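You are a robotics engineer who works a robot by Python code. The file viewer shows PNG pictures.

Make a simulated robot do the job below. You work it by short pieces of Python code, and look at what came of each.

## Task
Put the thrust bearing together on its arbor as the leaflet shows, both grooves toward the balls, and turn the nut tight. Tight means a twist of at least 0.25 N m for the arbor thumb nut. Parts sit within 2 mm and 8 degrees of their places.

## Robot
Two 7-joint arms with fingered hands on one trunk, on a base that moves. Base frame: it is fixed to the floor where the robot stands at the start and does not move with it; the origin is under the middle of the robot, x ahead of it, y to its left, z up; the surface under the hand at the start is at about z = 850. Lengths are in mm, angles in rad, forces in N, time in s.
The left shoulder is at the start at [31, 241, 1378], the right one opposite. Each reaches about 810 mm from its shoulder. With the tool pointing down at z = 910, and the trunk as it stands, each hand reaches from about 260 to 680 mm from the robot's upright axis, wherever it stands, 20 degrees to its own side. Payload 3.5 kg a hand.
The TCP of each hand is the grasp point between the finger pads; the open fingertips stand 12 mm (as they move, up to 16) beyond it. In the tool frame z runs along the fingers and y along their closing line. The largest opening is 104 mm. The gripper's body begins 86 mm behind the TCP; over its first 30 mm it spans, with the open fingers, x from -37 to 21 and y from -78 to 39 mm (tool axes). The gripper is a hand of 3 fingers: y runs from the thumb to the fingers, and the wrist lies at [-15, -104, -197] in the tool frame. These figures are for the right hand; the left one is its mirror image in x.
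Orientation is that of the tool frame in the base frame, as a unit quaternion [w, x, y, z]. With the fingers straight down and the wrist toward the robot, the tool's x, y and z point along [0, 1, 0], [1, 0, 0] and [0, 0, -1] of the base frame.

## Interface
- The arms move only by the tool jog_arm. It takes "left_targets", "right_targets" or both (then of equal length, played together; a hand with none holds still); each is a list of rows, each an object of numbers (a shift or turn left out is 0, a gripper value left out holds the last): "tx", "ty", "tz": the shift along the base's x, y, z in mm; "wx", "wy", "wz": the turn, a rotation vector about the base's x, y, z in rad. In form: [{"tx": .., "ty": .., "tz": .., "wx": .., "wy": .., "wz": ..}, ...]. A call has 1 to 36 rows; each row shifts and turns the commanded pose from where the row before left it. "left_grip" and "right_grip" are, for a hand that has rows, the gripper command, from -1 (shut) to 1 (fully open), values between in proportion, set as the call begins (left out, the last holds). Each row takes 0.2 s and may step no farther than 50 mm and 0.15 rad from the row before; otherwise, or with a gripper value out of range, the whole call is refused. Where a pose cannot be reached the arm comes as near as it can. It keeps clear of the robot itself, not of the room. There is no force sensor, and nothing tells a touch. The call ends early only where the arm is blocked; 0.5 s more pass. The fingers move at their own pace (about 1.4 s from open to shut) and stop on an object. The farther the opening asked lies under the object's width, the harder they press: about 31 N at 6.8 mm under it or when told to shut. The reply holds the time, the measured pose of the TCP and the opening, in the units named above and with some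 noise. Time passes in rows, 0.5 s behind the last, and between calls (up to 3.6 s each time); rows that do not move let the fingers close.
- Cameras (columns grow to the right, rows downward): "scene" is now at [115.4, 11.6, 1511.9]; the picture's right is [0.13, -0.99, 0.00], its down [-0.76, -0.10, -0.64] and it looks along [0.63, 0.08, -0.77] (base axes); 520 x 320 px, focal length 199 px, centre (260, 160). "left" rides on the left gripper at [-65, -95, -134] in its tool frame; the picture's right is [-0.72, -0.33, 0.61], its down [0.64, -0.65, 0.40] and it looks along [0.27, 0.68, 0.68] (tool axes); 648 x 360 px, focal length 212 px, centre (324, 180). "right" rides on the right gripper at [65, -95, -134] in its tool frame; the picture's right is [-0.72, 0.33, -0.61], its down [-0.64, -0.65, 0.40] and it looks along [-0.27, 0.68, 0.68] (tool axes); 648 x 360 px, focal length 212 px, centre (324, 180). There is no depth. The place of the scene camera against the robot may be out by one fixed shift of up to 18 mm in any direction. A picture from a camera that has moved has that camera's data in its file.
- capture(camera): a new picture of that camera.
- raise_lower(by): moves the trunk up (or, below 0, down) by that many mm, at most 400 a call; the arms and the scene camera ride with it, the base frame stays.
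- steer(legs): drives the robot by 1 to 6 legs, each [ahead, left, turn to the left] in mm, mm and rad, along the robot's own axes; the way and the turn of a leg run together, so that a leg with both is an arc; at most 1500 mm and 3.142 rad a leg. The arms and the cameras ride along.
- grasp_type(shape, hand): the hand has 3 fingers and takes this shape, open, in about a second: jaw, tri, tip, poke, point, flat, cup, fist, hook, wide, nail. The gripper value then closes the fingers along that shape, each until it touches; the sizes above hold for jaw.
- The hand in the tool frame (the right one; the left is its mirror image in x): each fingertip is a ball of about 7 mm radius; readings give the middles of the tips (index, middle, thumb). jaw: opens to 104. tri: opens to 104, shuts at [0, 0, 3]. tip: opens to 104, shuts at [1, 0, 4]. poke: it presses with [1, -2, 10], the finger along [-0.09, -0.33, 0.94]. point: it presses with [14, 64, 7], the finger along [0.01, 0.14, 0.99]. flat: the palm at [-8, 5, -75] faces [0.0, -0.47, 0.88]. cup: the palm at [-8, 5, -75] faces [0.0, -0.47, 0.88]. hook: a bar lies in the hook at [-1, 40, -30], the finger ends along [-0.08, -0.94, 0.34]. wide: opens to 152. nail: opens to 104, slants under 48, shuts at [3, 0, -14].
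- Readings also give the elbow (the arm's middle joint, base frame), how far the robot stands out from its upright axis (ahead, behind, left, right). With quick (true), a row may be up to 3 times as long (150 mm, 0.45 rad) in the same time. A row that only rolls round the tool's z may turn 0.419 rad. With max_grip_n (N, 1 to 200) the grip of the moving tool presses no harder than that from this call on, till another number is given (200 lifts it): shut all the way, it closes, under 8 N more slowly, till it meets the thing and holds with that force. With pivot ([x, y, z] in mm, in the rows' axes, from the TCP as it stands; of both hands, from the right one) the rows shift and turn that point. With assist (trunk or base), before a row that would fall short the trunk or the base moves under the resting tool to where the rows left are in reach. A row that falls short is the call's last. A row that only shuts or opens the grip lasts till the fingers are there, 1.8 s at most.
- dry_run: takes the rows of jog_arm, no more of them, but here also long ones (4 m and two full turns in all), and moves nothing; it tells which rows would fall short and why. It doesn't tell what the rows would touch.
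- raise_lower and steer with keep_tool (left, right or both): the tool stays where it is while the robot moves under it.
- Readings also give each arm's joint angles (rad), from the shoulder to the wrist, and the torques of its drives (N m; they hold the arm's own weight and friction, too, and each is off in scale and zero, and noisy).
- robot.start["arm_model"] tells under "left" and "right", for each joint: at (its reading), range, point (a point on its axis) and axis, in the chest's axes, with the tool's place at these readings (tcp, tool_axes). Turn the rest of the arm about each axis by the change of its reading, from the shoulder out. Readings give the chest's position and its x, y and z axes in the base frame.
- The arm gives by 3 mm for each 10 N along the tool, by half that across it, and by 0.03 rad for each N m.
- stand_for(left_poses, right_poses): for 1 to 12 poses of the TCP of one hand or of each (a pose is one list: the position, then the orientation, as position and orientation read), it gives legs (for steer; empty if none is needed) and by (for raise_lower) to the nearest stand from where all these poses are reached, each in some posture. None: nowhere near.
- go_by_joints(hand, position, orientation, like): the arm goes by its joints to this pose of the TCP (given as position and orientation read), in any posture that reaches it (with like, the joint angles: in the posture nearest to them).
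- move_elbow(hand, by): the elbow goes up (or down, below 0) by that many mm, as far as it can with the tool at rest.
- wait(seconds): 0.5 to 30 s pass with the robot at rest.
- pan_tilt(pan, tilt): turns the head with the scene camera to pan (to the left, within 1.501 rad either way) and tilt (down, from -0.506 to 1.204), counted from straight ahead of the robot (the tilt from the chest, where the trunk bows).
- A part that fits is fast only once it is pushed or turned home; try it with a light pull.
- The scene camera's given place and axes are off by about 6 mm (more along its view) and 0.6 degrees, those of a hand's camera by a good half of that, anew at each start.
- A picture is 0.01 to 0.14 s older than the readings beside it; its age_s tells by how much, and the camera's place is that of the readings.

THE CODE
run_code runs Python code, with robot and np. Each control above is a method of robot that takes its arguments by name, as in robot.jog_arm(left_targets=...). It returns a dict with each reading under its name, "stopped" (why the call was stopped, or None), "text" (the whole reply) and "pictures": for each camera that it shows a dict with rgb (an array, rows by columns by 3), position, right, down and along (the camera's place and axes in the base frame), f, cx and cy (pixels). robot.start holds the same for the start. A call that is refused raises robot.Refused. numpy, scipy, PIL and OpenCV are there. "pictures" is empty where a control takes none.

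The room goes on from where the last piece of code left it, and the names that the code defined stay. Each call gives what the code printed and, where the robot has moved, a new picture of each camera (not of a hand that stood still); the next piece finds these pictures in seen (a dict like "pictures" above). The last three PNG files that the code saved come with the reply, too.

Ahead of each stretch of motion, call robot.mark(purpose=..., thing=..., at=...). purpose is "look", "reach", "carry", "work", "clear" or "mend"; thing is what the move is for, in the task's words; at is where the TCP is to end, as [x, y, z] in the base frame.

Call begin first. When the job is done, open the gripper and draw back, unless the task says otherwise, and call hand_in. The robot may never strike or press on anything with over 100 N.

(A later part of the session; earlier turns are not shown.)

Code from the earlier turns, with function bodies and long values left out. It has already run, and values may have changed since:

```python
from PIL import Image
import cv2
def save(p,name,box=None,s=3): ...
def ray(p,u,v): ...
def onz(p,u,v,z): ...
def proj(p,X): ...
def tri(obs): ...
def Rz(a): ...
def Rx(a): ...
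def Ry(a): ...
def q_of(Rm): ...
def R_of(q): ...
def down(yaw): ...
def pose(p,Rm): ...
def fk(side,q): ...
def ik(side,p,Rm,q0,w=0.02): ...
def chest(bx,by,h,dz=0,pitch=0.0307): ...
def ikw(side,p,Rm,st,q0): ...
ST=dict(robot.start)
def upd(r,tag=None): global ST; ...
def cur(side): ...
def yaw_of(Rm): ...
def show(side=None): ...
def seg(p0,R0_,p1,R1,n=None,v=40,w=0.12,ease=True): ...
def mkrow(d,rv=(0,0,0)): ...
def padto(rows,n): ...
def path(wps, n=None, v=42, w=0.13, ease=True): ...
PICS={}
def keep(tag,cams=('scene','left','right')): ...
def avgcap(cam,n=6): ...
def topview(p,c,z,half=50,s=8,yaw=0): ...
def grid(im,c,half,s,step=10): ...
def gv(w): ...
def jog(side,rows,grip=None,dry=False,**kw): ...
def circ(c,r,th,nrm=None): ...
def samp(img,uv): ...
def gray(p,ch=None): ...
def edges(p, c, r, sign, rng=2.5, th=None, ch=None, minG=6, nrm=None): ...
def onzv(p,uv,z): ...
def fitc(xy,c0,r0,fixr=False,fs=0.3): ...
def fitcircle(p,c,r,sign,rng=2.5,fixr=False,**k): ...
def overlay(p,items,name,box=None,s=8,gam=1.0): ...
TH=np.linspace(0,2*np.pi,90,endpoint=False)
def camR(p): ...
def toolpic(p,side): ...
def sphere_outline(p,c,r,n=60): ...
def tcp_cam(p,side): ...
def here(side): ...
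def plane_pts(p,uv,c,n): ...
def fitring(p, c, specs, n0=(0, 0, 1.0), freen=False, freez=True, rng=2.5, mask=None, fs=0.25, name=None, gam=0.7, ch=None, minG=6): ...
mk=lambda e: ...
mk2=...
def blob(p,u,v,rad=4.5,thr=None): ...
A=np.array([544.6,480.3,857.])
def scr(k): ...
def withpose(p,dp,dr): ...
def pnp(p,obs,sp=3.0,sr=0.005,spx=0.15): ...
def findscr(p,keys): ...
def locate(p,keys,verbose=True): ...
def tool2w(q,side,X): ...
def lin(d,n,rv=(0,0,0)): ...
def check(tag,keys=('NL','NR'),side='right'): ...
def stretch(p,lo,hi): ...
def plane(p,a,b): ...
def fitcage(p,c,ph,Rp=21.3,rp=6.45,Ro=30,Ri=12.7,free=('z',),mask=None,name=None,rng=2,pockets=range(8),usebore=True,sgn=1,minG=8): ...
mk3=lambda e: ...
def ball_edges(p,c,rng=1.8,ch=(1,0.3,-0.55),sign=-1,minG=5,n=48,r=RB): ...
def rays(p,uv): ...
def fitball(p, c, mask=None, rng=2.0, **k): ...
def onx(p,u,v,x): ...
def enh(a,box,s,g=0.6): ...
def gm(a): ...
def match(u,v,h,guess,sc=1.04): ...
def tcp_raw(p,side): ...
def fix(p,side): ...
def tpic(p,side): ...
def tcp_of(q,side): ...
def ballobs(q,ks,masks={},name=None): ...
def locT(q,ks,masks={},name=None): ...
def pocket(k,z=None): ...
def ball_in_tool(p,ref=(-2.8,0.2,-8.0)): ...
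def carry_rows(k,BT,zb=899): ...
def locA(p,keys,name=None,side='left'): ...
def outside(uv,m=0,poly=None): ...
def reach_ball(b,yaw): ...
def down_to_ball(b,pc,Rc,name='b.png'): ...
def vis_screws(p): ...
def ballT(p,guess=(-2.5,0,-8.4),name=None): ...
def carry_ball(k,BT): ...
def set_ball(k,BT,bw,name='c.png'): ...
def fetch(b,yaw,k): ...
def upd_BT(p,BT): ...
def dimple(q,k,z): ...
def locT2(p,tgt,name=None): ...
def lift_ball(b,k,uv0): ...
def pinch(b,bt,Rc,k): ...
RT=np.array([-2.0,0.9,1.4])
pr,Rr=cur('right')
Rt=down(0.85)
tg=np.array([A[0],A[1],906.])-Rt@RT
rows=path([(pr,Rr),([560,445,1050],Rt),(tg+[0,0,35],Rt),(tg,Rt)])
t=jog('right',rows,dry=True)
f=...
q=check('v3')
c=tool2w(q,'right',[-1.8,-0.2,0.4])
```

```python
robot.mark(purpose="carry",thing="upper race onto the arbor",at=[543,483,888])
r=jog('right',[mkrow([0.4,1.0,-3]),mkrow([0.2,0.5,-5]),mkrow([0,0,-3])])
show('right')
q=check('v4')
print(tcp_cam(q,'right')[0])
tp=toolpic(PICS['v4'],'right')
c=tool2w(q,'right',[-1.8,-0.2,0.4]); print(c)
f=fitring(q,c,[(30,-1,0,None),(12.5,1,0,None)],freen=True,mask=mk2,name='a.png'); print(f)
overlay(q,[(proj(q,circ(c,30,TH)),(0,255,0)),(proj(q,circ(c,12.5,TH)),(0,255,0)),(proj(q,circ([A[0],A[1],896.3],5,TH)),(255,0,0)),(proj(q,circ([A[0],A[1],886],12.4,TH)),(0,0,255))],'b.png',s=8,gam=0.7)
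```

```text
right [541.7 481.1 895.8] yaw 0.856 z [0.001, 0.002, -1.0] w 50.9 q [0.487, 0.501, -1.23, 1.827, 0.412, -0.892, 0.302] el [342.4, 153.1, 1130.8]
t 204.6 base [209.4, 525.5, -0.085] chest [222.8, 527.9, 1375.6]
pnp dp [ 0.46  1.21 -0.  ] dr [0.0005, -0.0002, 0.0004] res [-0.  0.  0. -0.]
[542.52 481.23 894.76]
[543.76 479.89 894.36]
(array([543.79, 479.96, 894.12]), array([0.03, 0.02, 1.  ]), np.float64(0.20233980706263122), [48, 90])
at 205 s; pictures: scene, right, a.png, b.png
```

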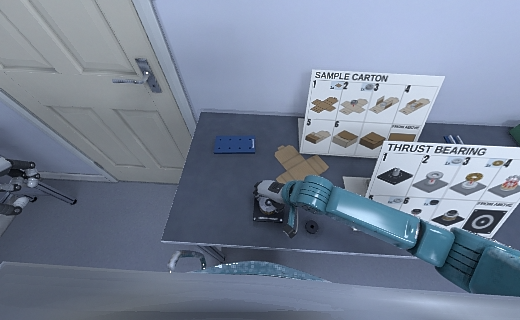

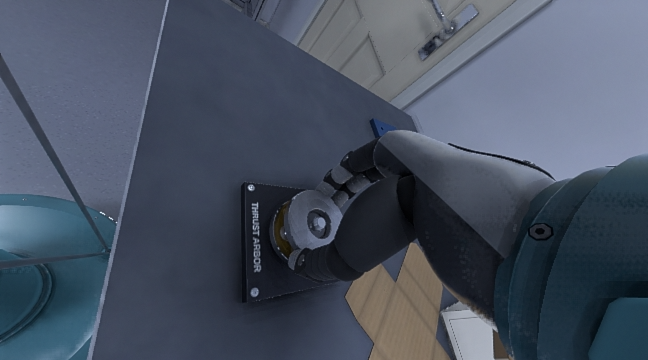

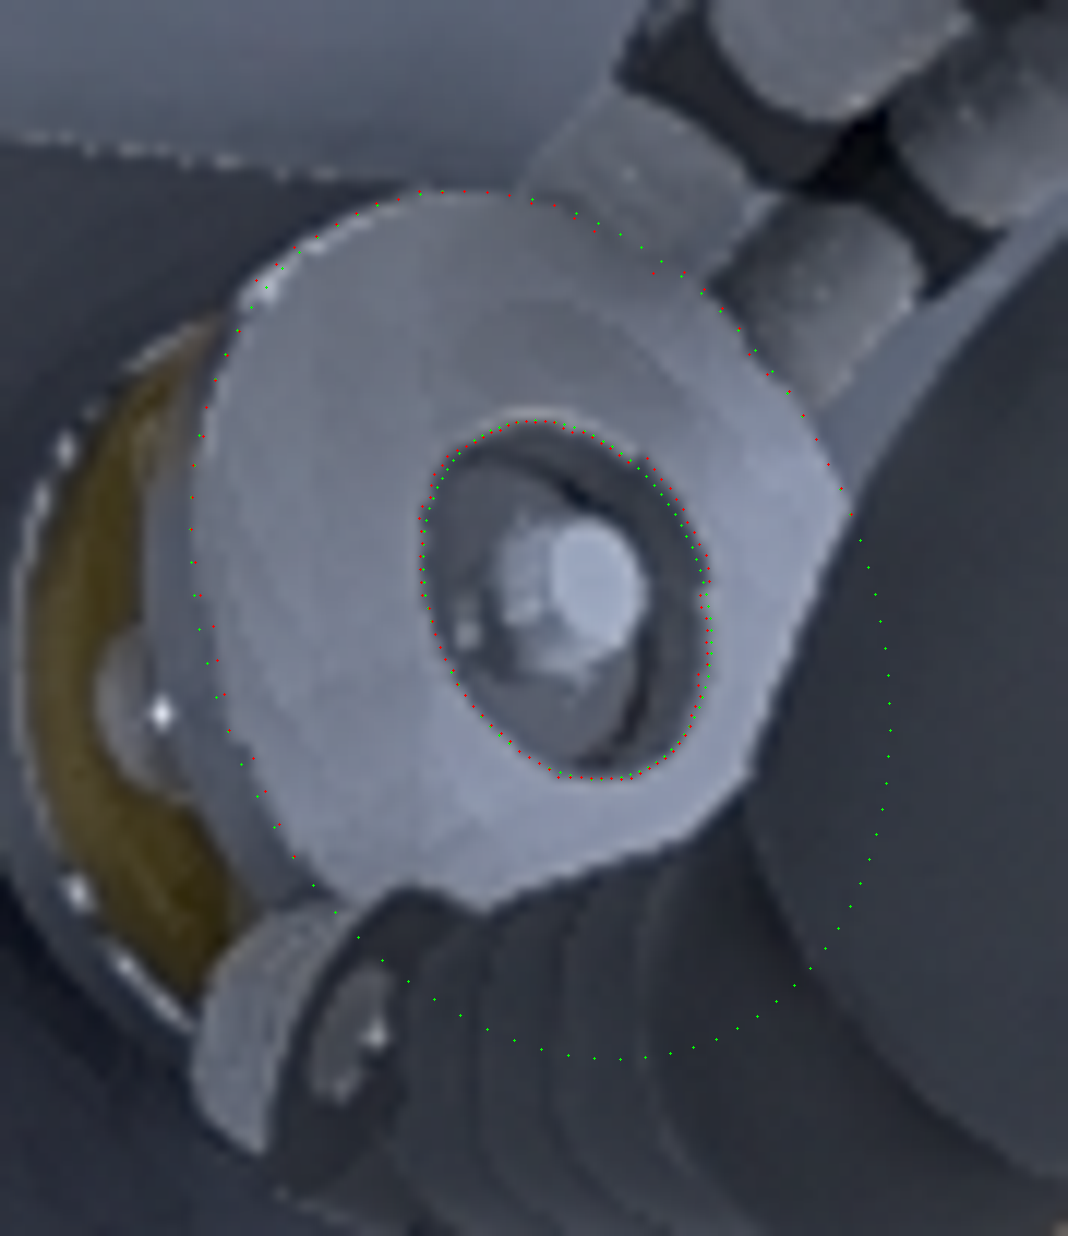

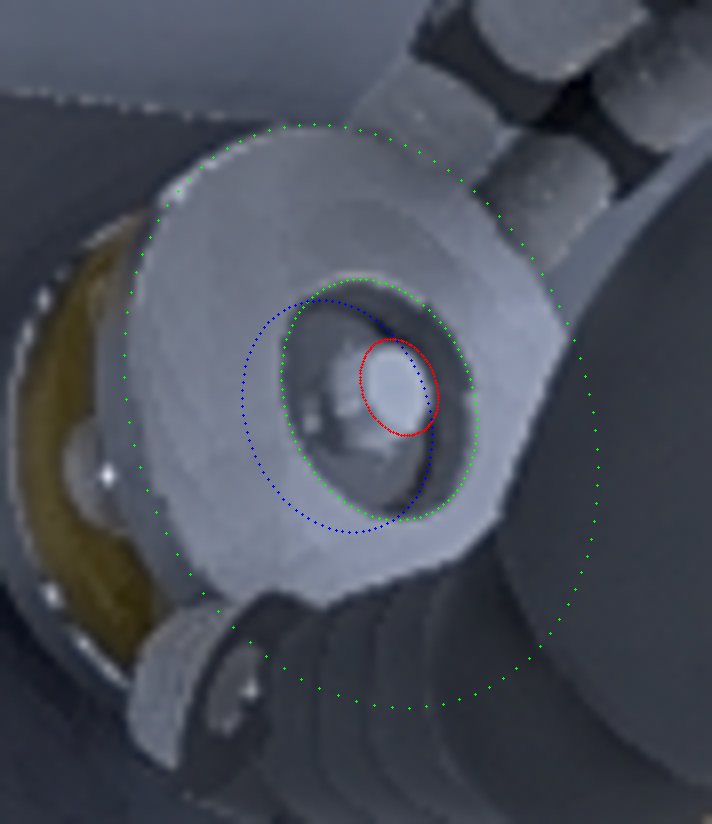

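```python
print([k for k in ST]); 
tk=[k for k in ST if 'right' in k and 'torq' in k][0]; print(ST[tk])
r=jog('right',[mkrow([0.8,0.4,-1]),mkrow([0,0,-2.5]),mkrow([0,0,-2.5]),mkrow([0,0,-1.7])])
show('right'); print(ST[tk])
q=check('v5')
print(tcp_cam(q,'right')[0])
c=tool2w(q,'right',[-1.8,-0.2,0.4]); print(c)
f=fitring(q,c,[(30,-1,0,None),(12.5,1,0,None)],freen=True,mask=mk2,name='a.png'); print(f)
overlay(q,[(proj(q,circ(c,30,TH)),(0,255,0)),(proj(q,circ(c,12.5,TH)),(0,255,0)),(proj(q,circ([A[0],A[1],896.3],5,TH)),(255,0,0)),(proj(q,circ([A[0],A[1],886],12.4,TH)),(0,0,255))],'b.png',s=8,gam=0.7)
```

```text
['stopped', 'text', 't', 'left_position', 'left_orientation', 'left_grip_width', 'left_shape', 'left_fingertips', 'left_joint angles', 'left_joint torques', 'left_elbow', 'right_position', 'right_orientation', 'right_grip_width', 'right_shape', 'right_fingertips', 'right_joint angles', 'right_joint torques', 'right_elbow', 'trunk travel left (down, up)', 'robot x, y, heading', 'stands out', 'chest position', 'chest axes', 'head pan, tilt', 'pictures', 'arm_model', "left joints allow a turn about the tool's z of", "right joints allow a turn about the tool's z of"]
[8.16, -0.02, 4.29, 4.91, -0.24, 0.8, 0.07]
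right [542.5 482.2 892.2] yaw 0.856 z [0.001, 0.002, -1.0] w 50.9 q [0.485, 0.494, -1.23, 1.813, 0.408, -0.883, 0.3] el [342.5, 157.0, 1129.8]
t 205.6 base [209.4, 525.5, -0.085] chest [222.9, 527.7, 1376.1]
[6.97, 0.15, 2.8, 2.98, -0.41, 0.7, 0.03]
pnp dp [ 1.02 -0.37 -0.92] dr [-0.0001, -0.0003, -0.001] res [ 0.01  0.01 -0.01 -0.  ]
[542.66 482.07 891.67]
[543.88 480.74 891.27]
(array([543.54, 480.22, 893.18]), array([0.05, 0.05, 1.  ]), np.float64(0.164967923539308), [47, 90])
at 206 s; pictures: scene, right, a.png, b.png
```

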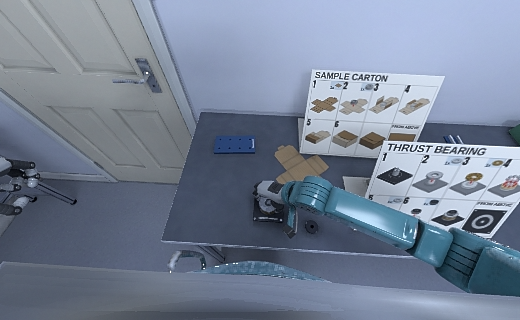

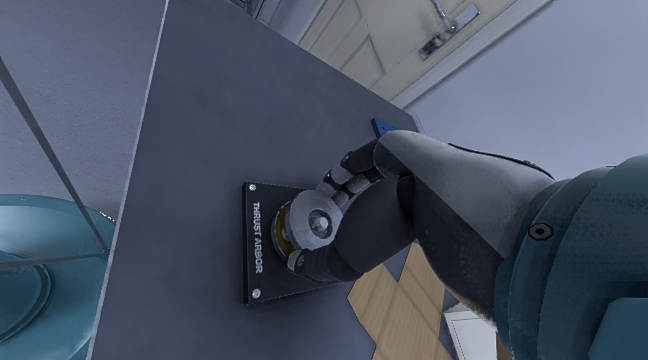

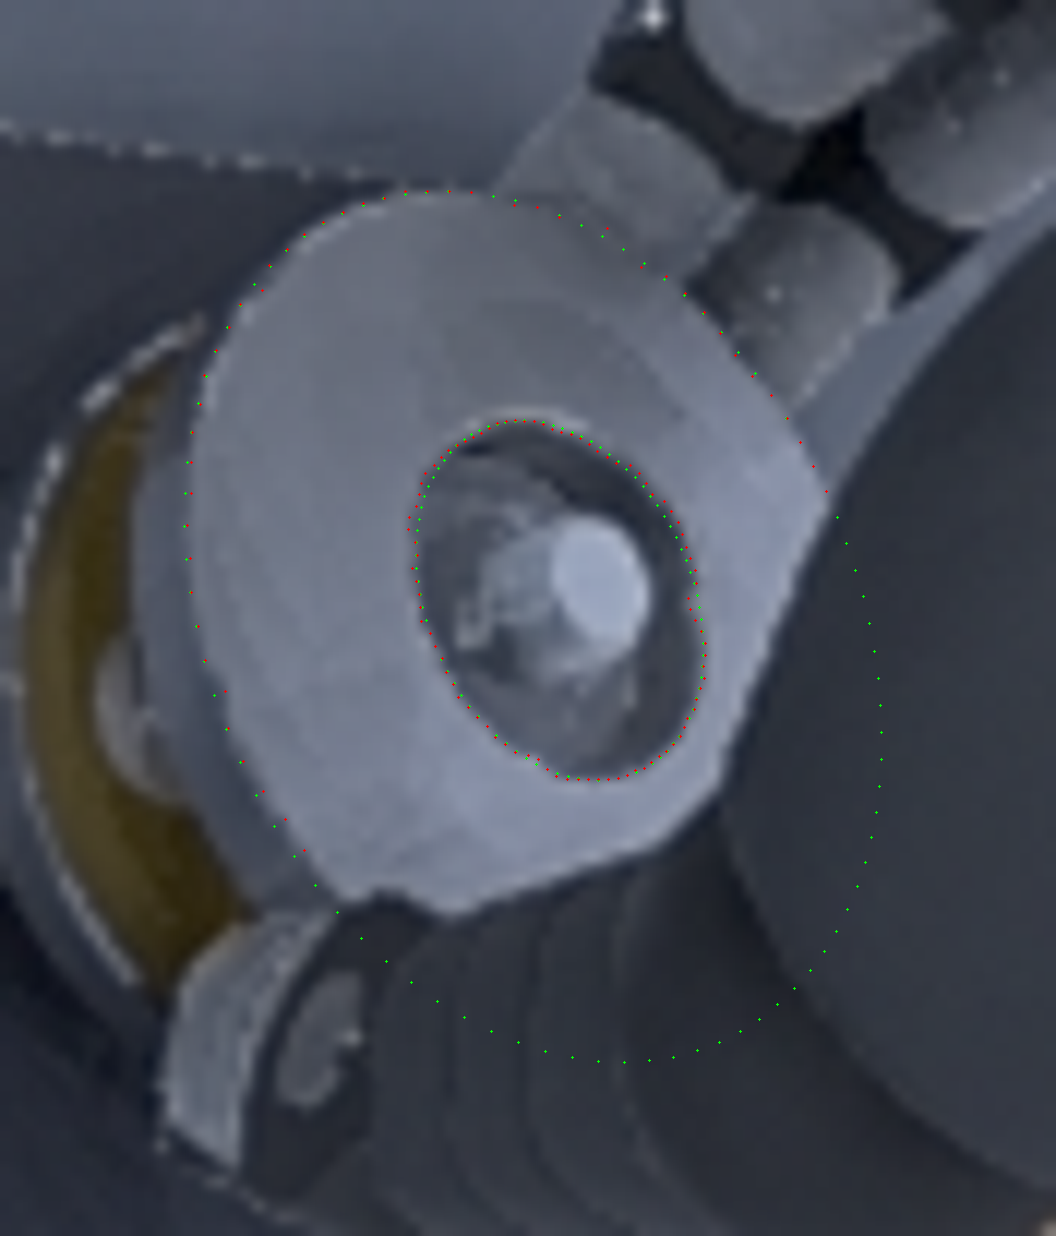

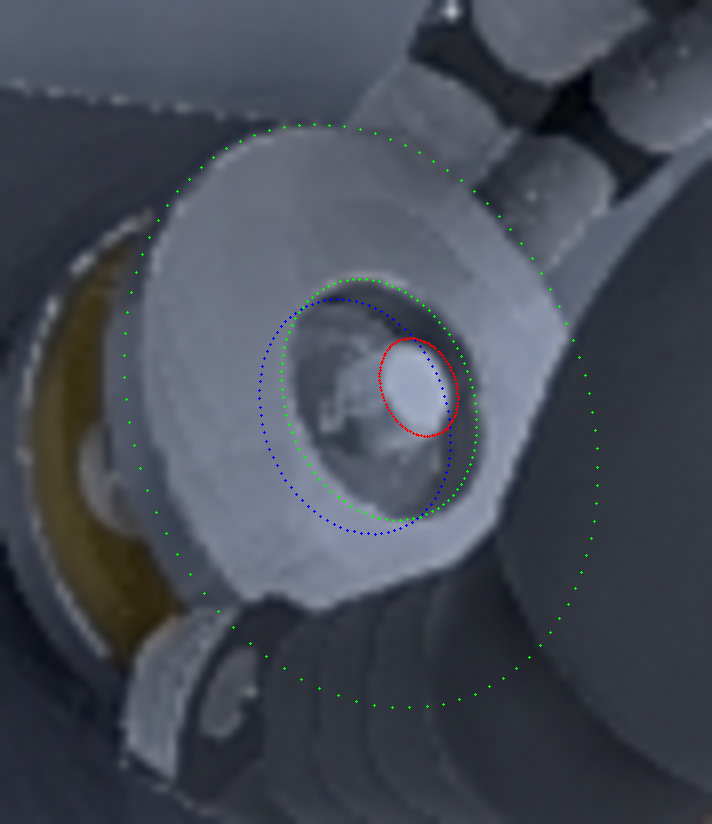

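```python
PICS['v5']=avgcap('right',10); q5=locate(PICS['v5'],('NL','NR')); q4=locate(PICS['v4'],('NL','NR'))
def zoom(p,box,s,lo=20,hi=190,gam=0.8):
    a=np.asarray(p['rgb'],float); a=((a-lo)/(hi-lo)).clip(0,1)**gam*255
    im=Image.fromarray(a.astype(np.uint8)).crop(box); return np.array(im.resize((im.width*s,im.height*s),Image.BICUBIC))
box=(302,204,338,244)
Image.fromarray(np.hstack([zoom(q4,box,20),zoom(q5,box,20)])).save('a.png')
def draw(im,uv,box,s,col):
    for u,v in np.atleast_2d(uv): cv2.circle(im,(int((u-box[0])*s),int((v-box[1])*s)),1,col,-1)
ims=[]
for qq in (q4,q5):
    c=tool2w(qq,'right',[-1.8,-0.2,0.4])
    ff=fitring(qq,c,[(30,-1,0,None),(12.5,1,0,None)],freen=True,mask=mk2); print(ff)
    im=zoom(qq,box,20)
    draw(im,proj(qq,circ(ff[0],12.5,TH,ff[1])),box,20,(0,255,0))
    draw(im,proj(qq,circ(ff[0]-7*ff[1],12.5,TH,ff[1])),box,20,(255,255,0))
    draw(im,proj(qq,circ([A[0],A[1],886],12.4,TH)),box,20,(0,0,255))
    draw(im,proj(qq,circ([A[0],A[1],896.3],4,TH)),box,20,(255,0,0))
    ims.append(im)
Image.fromarray(np.hstack(ims)).save('b.png')
print(proj(q5,[[544.6,480.3,886],[554.6,480.3,886],[544.6,490.3,886],[544.6,480.3,896]]))
```

```text
pnp dp [ 1.01 -0.37 -0.91] dr [-0.0001, -0.0003, -0.001] res [ 0.01  0.01 -0.01 -0.  ]
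pnp dp [ 0.46  1.21 -0.  ] dr [0.0005, -0.0002, 0.0004] res [-0.  0.  0. -0.]
(array([543.79, 479.96, 894.12]), array([0.03, 0.02, 1.  ]), np.float64(0.20233980706263122), [48, 90])
(array([543.52, 480.23, 893.21]), array([0.05, 0.05, 1.  ]), np.float64(0.13708007243362275), [47, 90])
[[316.86 225.69]
 [325.81 224.7 ]
 [314.33 214.14]
 [324.21 222.46]]
at 206 s; pictures: a.png, b.png
```

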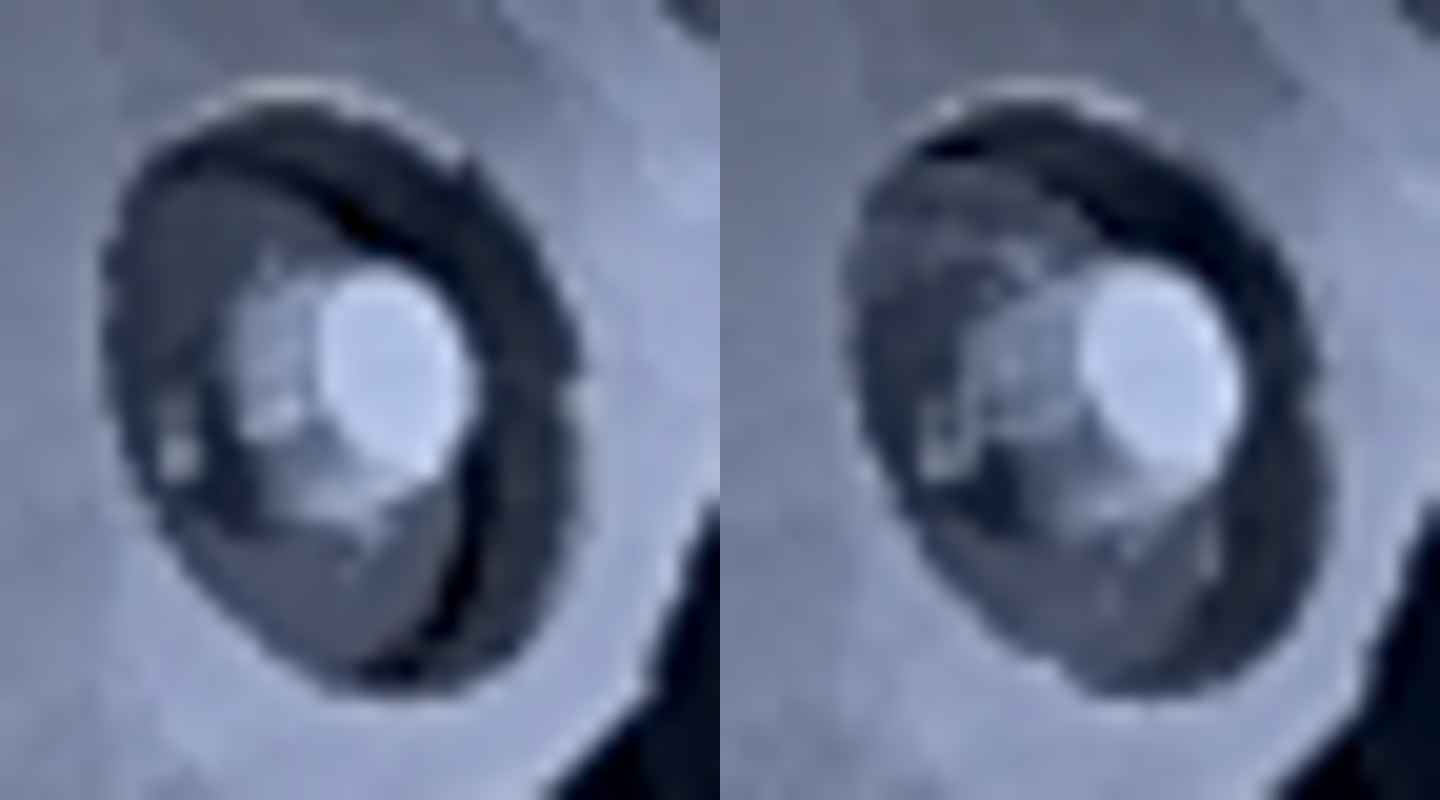

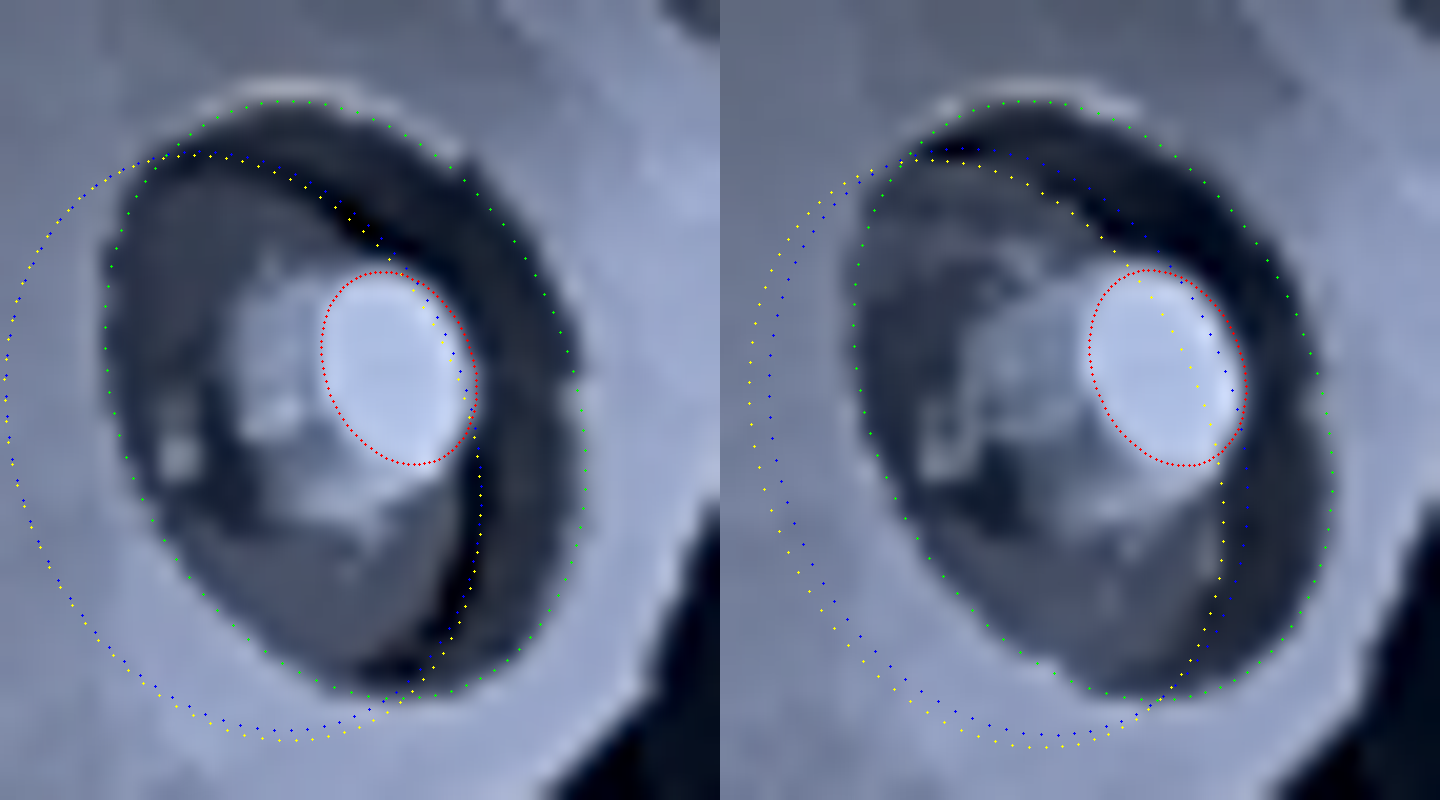

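```python
r=robot.capture(camera='right'); print([k for k in r]); print(r['text'][:1500])
print(ST['right_fingertips'])
print(ST["right joints allow a turn about the tool's z of"])
box=(270,170,370,280)
Image.fromarray(np.hstack([zoom(q4,box,7),zoom(q5,box,7)])).save('a.png')
```

```text
['stopped', 'text', 'taken', 'pictures']
taken
[[5.3, 33.4, 4.5], [-10.5, 32.8, 4.3], [-1.4, -35.4, 3.5]]
[1.396, -3.316]
at 206 s; pictures: a.png
```

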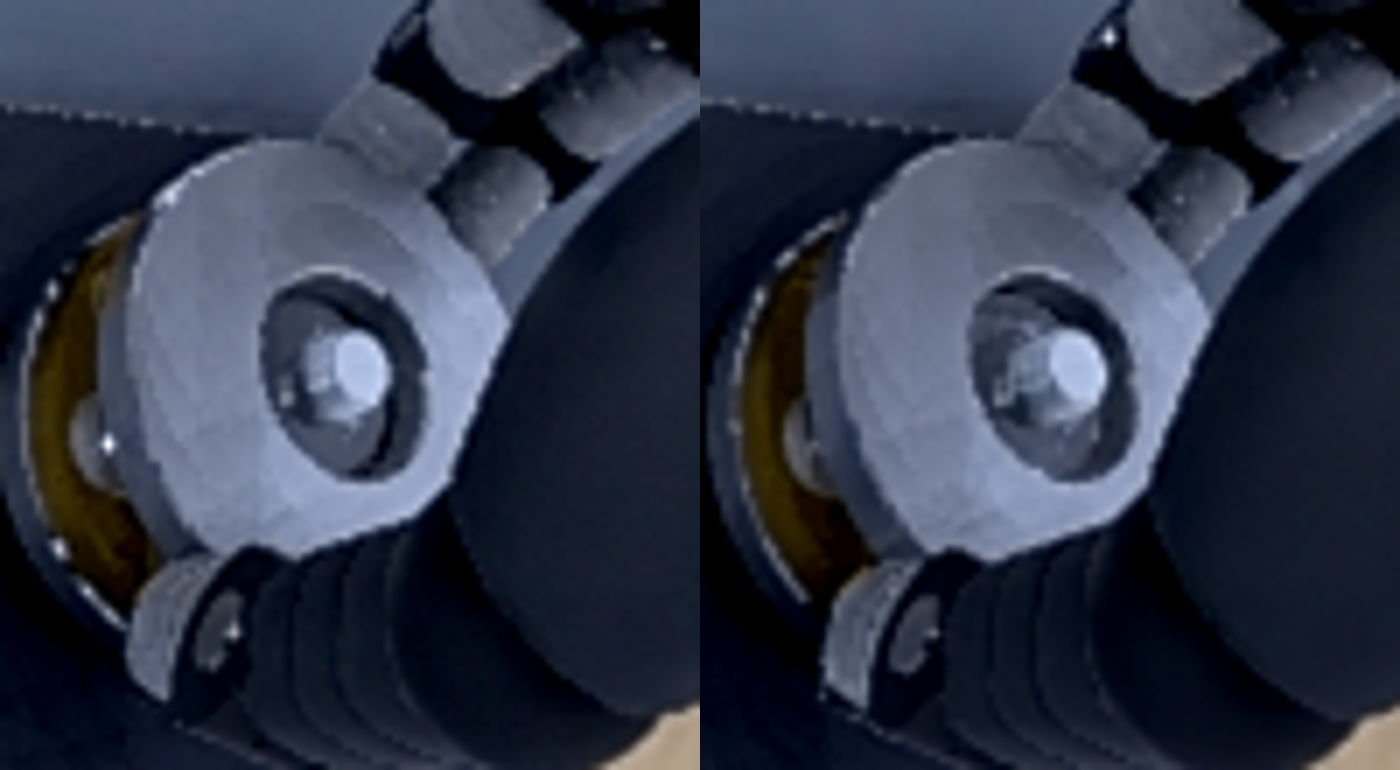

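```python
def wrench(side,qj,dtau,pt=None,full=False):
    p,Rm,pts,axs=fk(side,qj); C=np.array(ST['chest axes']).T; 
    Jv=np.array([np.cross(a,p-o) for a,o in zip(axs,pts)])/1000; Jw=axs
    J=np.hstack([Jv,Jw]) if full else Jv
    W=np.array([1,1,1,1,3,3,3.])
    x,res,_,_=np.linalg.lstsq(J*W[:,None],-np.array(dtau)*W,rcond=None)
    out=C@x[:3] if not full else np.r_[C@x[:3],C@x[3:]]
    return out, J@x+dtau
t4=np.array([8.16,-0.02,4.29,4.91,-0.24,0.8,0.07]); t5=np.array(ST[tk]); qj=ST['right_joint angles']
print(wrench('right',qj,t5-t4)); print(wrench('right',qj,t5-t4,full=True))
C=np.array(ST['chest axes']).T
qa=[0.499, 0.513, -1.223, 1.864, 0.424, -0.922, 0.309];qb=[0.487, 0.501, -1.23, 1.827, 0.412, -0.892, 0.302]
for qq in(qa,qb,qj):
    p,Rm,_,_=fk('right',qq); print(C@p+[222.8,527.9,1375.6],(C@Rm)[:,2])
```

```text
(array([-2.8 , -3.06,  8.44]), array([ 0.15,  0.09, -0.39,  0.13, -0.05,  0.02, -0.01]))
(array([-2.11, -2.9 ,  8.2 ,  0.01,  0.17,  0.04]), array([ 0.24,  0.07, -0.3 , -0.  , -0.  ,  0.01,  0.03]))
[543.23 480.13 906.44] [ 0.  0. -1.]
[542.3  481.71 895.07] [ 0.  0. -1.]
[543.73 482.98 892.39] [ 0.01  0.   -1.  ]
at 206 s; pictures: none, as the robot has not moved
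```

```python
robot.mark(purpose="work",thing="ease the upper race over the arbor's shoulder",at=[541.5,480.5,888])
r=jog('right',[mkrow([-0.3,-0.3,3]),mkrow([-0.7,-0.9,0.3],[0.015,-0.015,0]),mkrow([0,0,-1.5],[0.015,-0.015,0]),mkrow([0,0,-1.8])])
show('right'); t6=np.array(ST[tk]); print(t6, wrench('right',ST['right_joint angles'],t6-t4)[0])
q=check('v6')
print(tcp_cam(q,'right')[0])
c=tool2w(q,'right',[-1.8,-0.2,-1]); print(c)
f=fitring(q,c,[(30,-1,0,None),(12.5,1,0,None)],freen=True,mask=mk2); print(f)
box=(270,170,370,280)
Image.fromarray(np.hstack([zoom(q5,box,7),zoom(q,box,7)])).save('a.png')
```

```text
right [542.5 481.6 890.6] yaw 0.849 z [0.037, 0.035, -0.999] w 48.5 q [0.45, 0.513, -1.22, 1.82, 0.367, -0.824, 0.311] el [332.2, 149.7, 1128.6]
t 206.8 base [209.4, 525.5, -0.085] chest [223.3, 527.9, 1376.1]
[ 7.65  0.73  3.86  4.32 -0.23  0.62  0.03] [0.14 0.42 1.47]
pnp dp [ 0.08  0.74 -1.08] dr [0.0007, 0.0002, -0.0011] res [ 0.01  0.   -0.01 -0.  ]
[541.83 481.1  888.81]
[543.02 479.73 889.81]
(array([542.28, 479.5 , 888.9 ]), array([0.  , 0.02, 1.  ]), np.float64(0.17664671288987766), [39, 85])
at 207 s; pictures: scene, a.png
```

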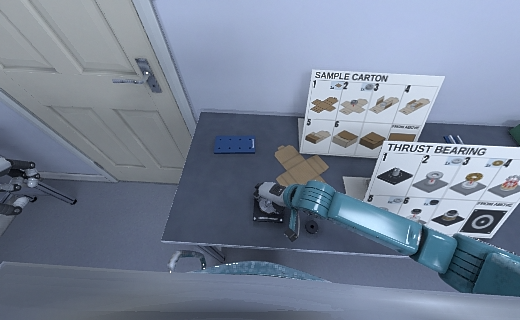

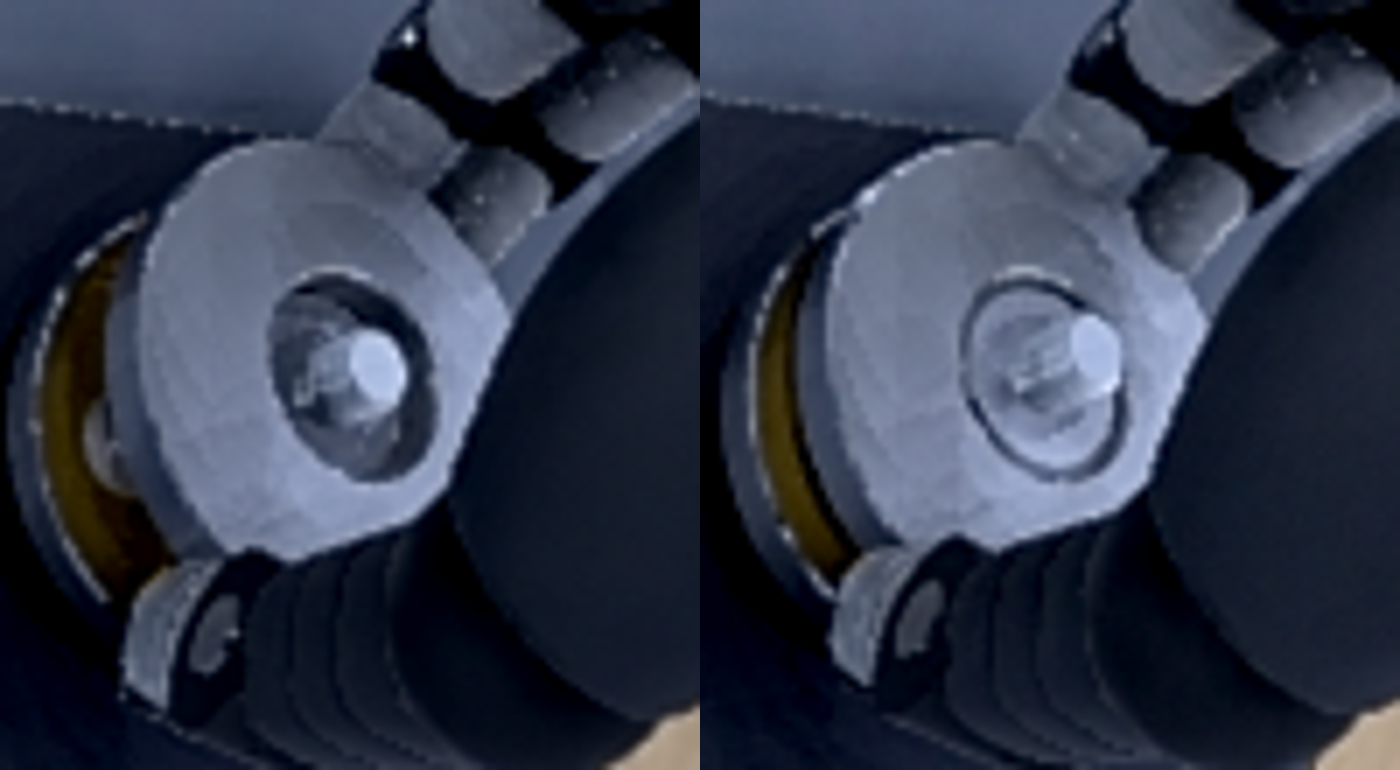

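```python
print(list(PICS))
p=PICS['v1']; print(p['position'],p['along'])
save(stretch(p,5,110),'a.png',box=(90,265,175,345),s=12)
N0=np.array([473,346,863.])
for k,pp in PICS.items():
    try:
        X=N0-pp['position']; 
        if X@pp['along']>0:
            uv=proj(pp,N0); h,w=pp['rgb'].shape[:2]
            if 10<uv[0]<w-10 and 10<uv[1]<h-10: print(k,np.round(uv),round(np.linalg.norm(X)),np.round(pp['position']),w)
    except Exception as e: pass
```

```text
['p1_scene', 'p1_left', 'p1_right', 'p2_scene', 'p2_right', 'p2_left', 'r1a', 'r1b', 'r1c', 'r1d', 'r1e', 's3', 'b1_scene', 'b1_right', 'b1_left', 'b2', 'b3', 'b4', 'b5', 'b6', 'c1', 'c2', 'c3', 'c4', 'd1', 'd1_left', 'd2', 'd3', 'd4', 'd5', 'e1', 'e1r', 'e2', 'e3', 'e4', 'e5', 'e6', 'e7', 'e8', 'e9', 'e10', 'f1', 'f2', 'f3', 'h_n1', 'g_n1', 'c_n1', 'l_n1', 'k1', 'm1', 'o1', 'h_n2', 'g_n2', 'c_n2', 'l_n2', 'k3', 'm3', 'o3', 'h_n3', 'g_n3', 'c_n3', 'l_n3', 'k7', 'm7', 'o7', 'h_f0', 'g_f0', 'c_f0', 'l_f0', 'k2', 'm2', 'o2', 'h_f1', 'g_f1', 'c_f1', 'l_f1', 'k6', 'm6', 'o6', 'h_f2', 'g_f2', 'c_f2', 'l_f2', 'k0', 'm0', 'o0', 'h_f3', 'g_f3', 'c_f3', 'l_f3', 'k4', 'm4', 'o4', 'u0', 'u1', 'u2', 'u3', 'u4', 'v1', 'v2', 'v3', 'v4', 'v5', 'v6']
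[ 476.2  343.4 1298.7] [ 0.65  0.34 -0.68]
p1_scene [184. 188.] 812 [ 116.   12. 1511.] 520
p1_left [451. 122.] 504 [ 162.  400. 1256.] 648
p1_right [247.  80.] 771 [ 292. -241. 1330.] 648
p2_scene [104. 234.] 853 [ 268. -170. 1511.] 520
p2_left [387. 246.] 434 [ 346.  215. 1256.] 648
r1e [183.  18.] 805 [ 414. -327. 1301.] 648
s3 [181. 183.] 831 [ 256. -128. 1511.] 520
b1_scene [312. 226.] 677 [ 319.  515. 1500.] 520
b1_right [132. 320.] 437 [ 474.  362. 1300.] 648
c1 [170.  11.] 797 [ 446. -321. 1298.] 648
c4 [172.  11.] 804 [ 434. -328. 1300.] 648
d1 [119. 256.] 443 [ 491.  276. 1300.] 648
e1r [131. 260.] 441 [ 477.  282. 1299.] 648
f1 [441. 109.] 219 [ 414.  481. 1025.] 648
f2 [439.  97.] 206 [ 417.  480. 1009.] 648
f3 [451. 120.] 231 [ 419.  481. 1043.] 648
k1 [486.  74.] 232 [ 444.  509. 1025.] 648
m1 [486.  54.] 222 [ 444.  512. 1008.] 648
o1 [494.  86.] 246 [ 448.  511. 1043.] 648
k6 [572. 226.] 169 [ 453.  392. 1024.] 648
m6 [578. 219.] 157 [ 454.  392. 1012.] 648
o6 [568. 237.] 190 [ 454.  393. 1046.] 648
k0 [376.  92.] 274 [ 490.  566. 1026.] 648
m0 [369.  82.] 267 [ 490.  568. 1011.] 648
o0 [384. 102.] 286 [ 491.  565. 1046.] 648
k4 [347. 116.] 270 [ 447.  563. 1022.] 648
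m4 [342. 110.] 264 [ 448.  563. 1011.] 648
o4 [357. 127.] 286 [ 448.  564. 1047.] 648
v1 [131. 303.] 436 [ 476.  343. 1299.] 648
at 207 s; pictures: a.png
```

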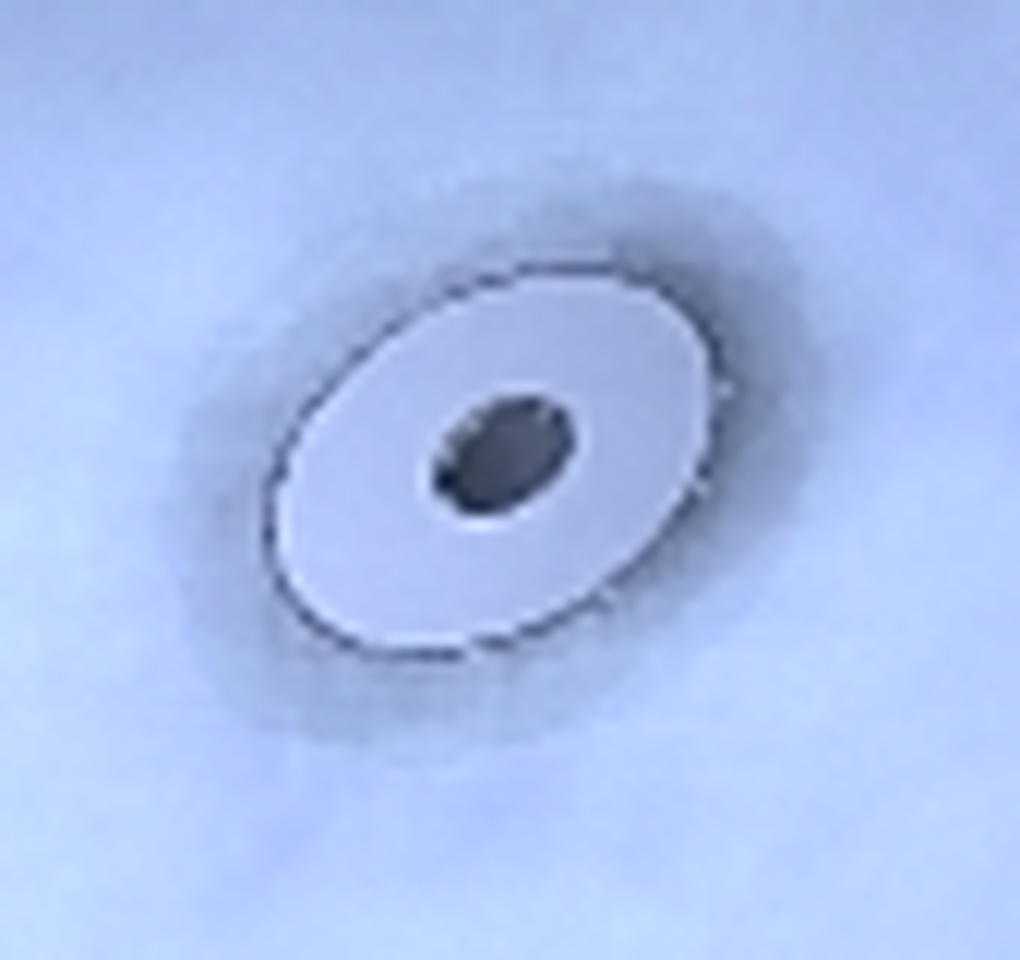

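```python
ims=[]
for k in ('f2','m1','m6','m4','m0','k6'):
    pp=PICS[k]; uv=proj(pp,N0); u,v=int(uv[0]),int(uv[1])
    box=(u-48,v-48,u+48,v+48)
    ims.append(zoom(pp,box,5,lo=0,hi=130,gam=0.8))
Image.fromarray(np.vstack([np.hstack(ims[:3]),np.hstack(ims[3:])])).save('a.png')
for k in ('p1_right','p2_scene','p1_scene','p2_right','p2_left'):
    print(k,PICS[k]['rgb'].shape)
save(PICS['p1_scene'],'b.png',box=(230,60,420,200),s=6)
```

```text
p1_right (360, 648, 3)
p2_scene (320, 520, 3)
p1_scene (320, 520, 3)
p2_right (360, 648, 3)
p2_left (360, 648, 3)
at 207 s; pictures: a.png, b.png
```

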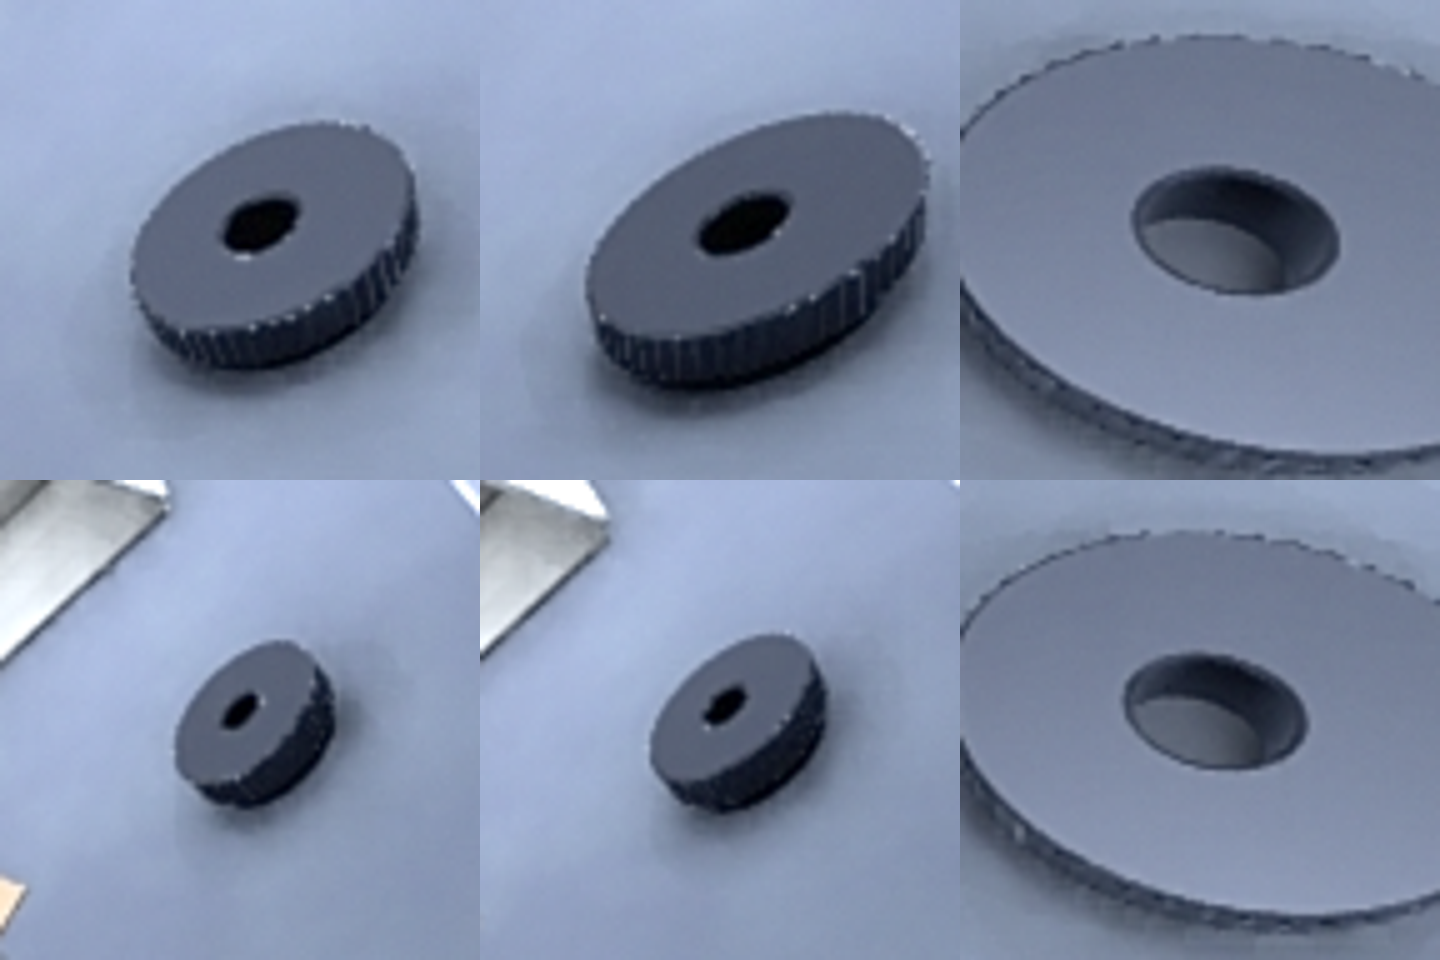

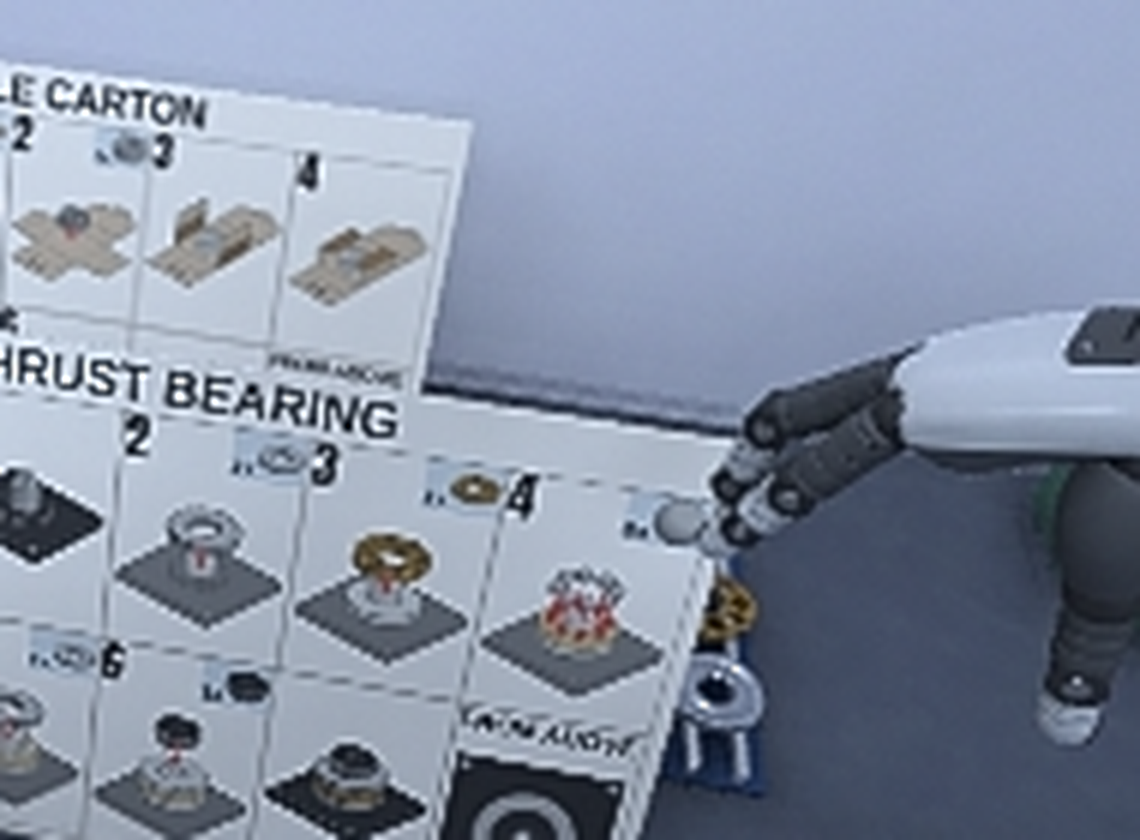

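```python
obs={'f2':(261,225),'m1':(744-480,225),'m6':(1235-960,231),'m4':(240,711-480),'m0':(725-480,706-480),'k6':(1216-960,711-480)}
UV={}
for k,(a,b) in obs.items():
    uv=proj(PICS[k],N0); UV[k]=(int(uv[0])-48+a/5,int(uv[1])-48+b/5)
print(UV)
```

```text
{'f2': (442.2, 93.0), 'm1': (489.8, 50.0), 'm6': (584.0, 217.2), 'm4': (342.0, 108.2), 'm0': (370.0, 79.2), 'k6': (575.2, 223.2)}
at 207 s; pictures: none, as the robot has not moved
```

```python
QQ={}
for k in UV:
    ks=vis_screws(PICS[k]); print(k,ks)
    try: QQ[k]=locA(PICS[k],ks)
    except Exception as e: print(e); QQ[k]=fix(PICS[k],'left')
X,res=tri([(QQ[k],*UV[k]) for k in UV]); print(X,res)
X2,res=tri([(fix(PICS[k],'left'),*UV[k]) for k in UV]); print(X2,res)
print(onz(PICS['v1'],90+505/12,265+456/12,X[2]))
ims=[]
for k in ('f2','m1','m6','m4','m0','k6'):
    pp=QQ[k]; uv=proj(pp,X); u,v=int(uv[0]),int(uv[1])
    hw=48 if k[1]!='6' else 80; s=480//(2*hw)
    box=(u-hw,v-hw,u+hw,v+hw)
    im=zoom(pp,box,s,lo=0,hi=130,gam=0.8)
    draw(im,proj(pp,circ(X,22,TH)),box,s,(0,255,0)); draw(im,proj(pp,circ(X,5.5,TH[::3])),box,s,(0,255,0)); draw(im,proj(pp,circ(X-[0,0,10],22,TH)),box,s,(255,0,0))
    draw(im,proj(pp,circ([X[0],X[1],850],5.2,TH[::3])),box,s,(255,255,0))
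    ims.append(im)
Image.fromarray(np.vstack([np.hstack(ims[:3]),np.hstack(ims[3:])])).save('a.png')
```

```text
f2 ['NL', 'NR']
pnp dp [ 2.14 -0.16 -0.83] dr [-0.0034, -0.0004, 0.006] res [ 0.05  0.01 -0.05 -0.01]
m1 ['NL', 'FR', 'NR']
pnp dp [ 1.31 -0.74  0.01] dr [-0.0013, -0.0026, 0.0063] res [ 0.02 -0.03 -0.07  0.04  0.03  0.  ]
m6 ['NL', 'FR', 'NR']
pnp dp [ 1.56 -1.04 -0.19] dr [-0.0029, -0.0021, 0.0084] res [ 0.03  0.04 -0.03  0.   -0.   -0.04]
m4 ['NL', 'FL', 'NR']
pnp dp [0.49 0.78 0.07] dr [-0.0005, 0.0022, 0.0076] res [-0.02 -0.03  0.03  0.05 -0.01 -0.01]
m0 ['NL', 'FL', 'NR']
pnp dp [ 1.45  1.42 -0.48] dr [-0.0039, 0.0032, 0.0047] res [ 0.01  0.04  0.05 -0.01 -0.07 -0.03]
k6 ['NL', 'FR', 'NR']
pnp dp [ 0.79 -1.44  0.14] dr [-0.002, -0.0037, 0.005] res [ 0.02 -0.01 -0.08  0.01  0.05  0.  ]
[475.96 346.79 860.7 ] [array([-0. , -0.1]), array([-0.1, -0.3]), array([-0.3,  0. ]), array([ 0.1, -0.2]), array([0. , 0.3]), array([-0.1,  0. ])]
[473.59 348.41 861.78] [array([-1.4,  0.7]), array([-0.9, -0.8]), array([-0.2, -0.1]), array([ 0.6, -0.1]), array([ 0.5, -0.1]), array([2.2, 0.5])]
[474.39 345.72 860.7 ]
at 207 s; pictures: a.png
```

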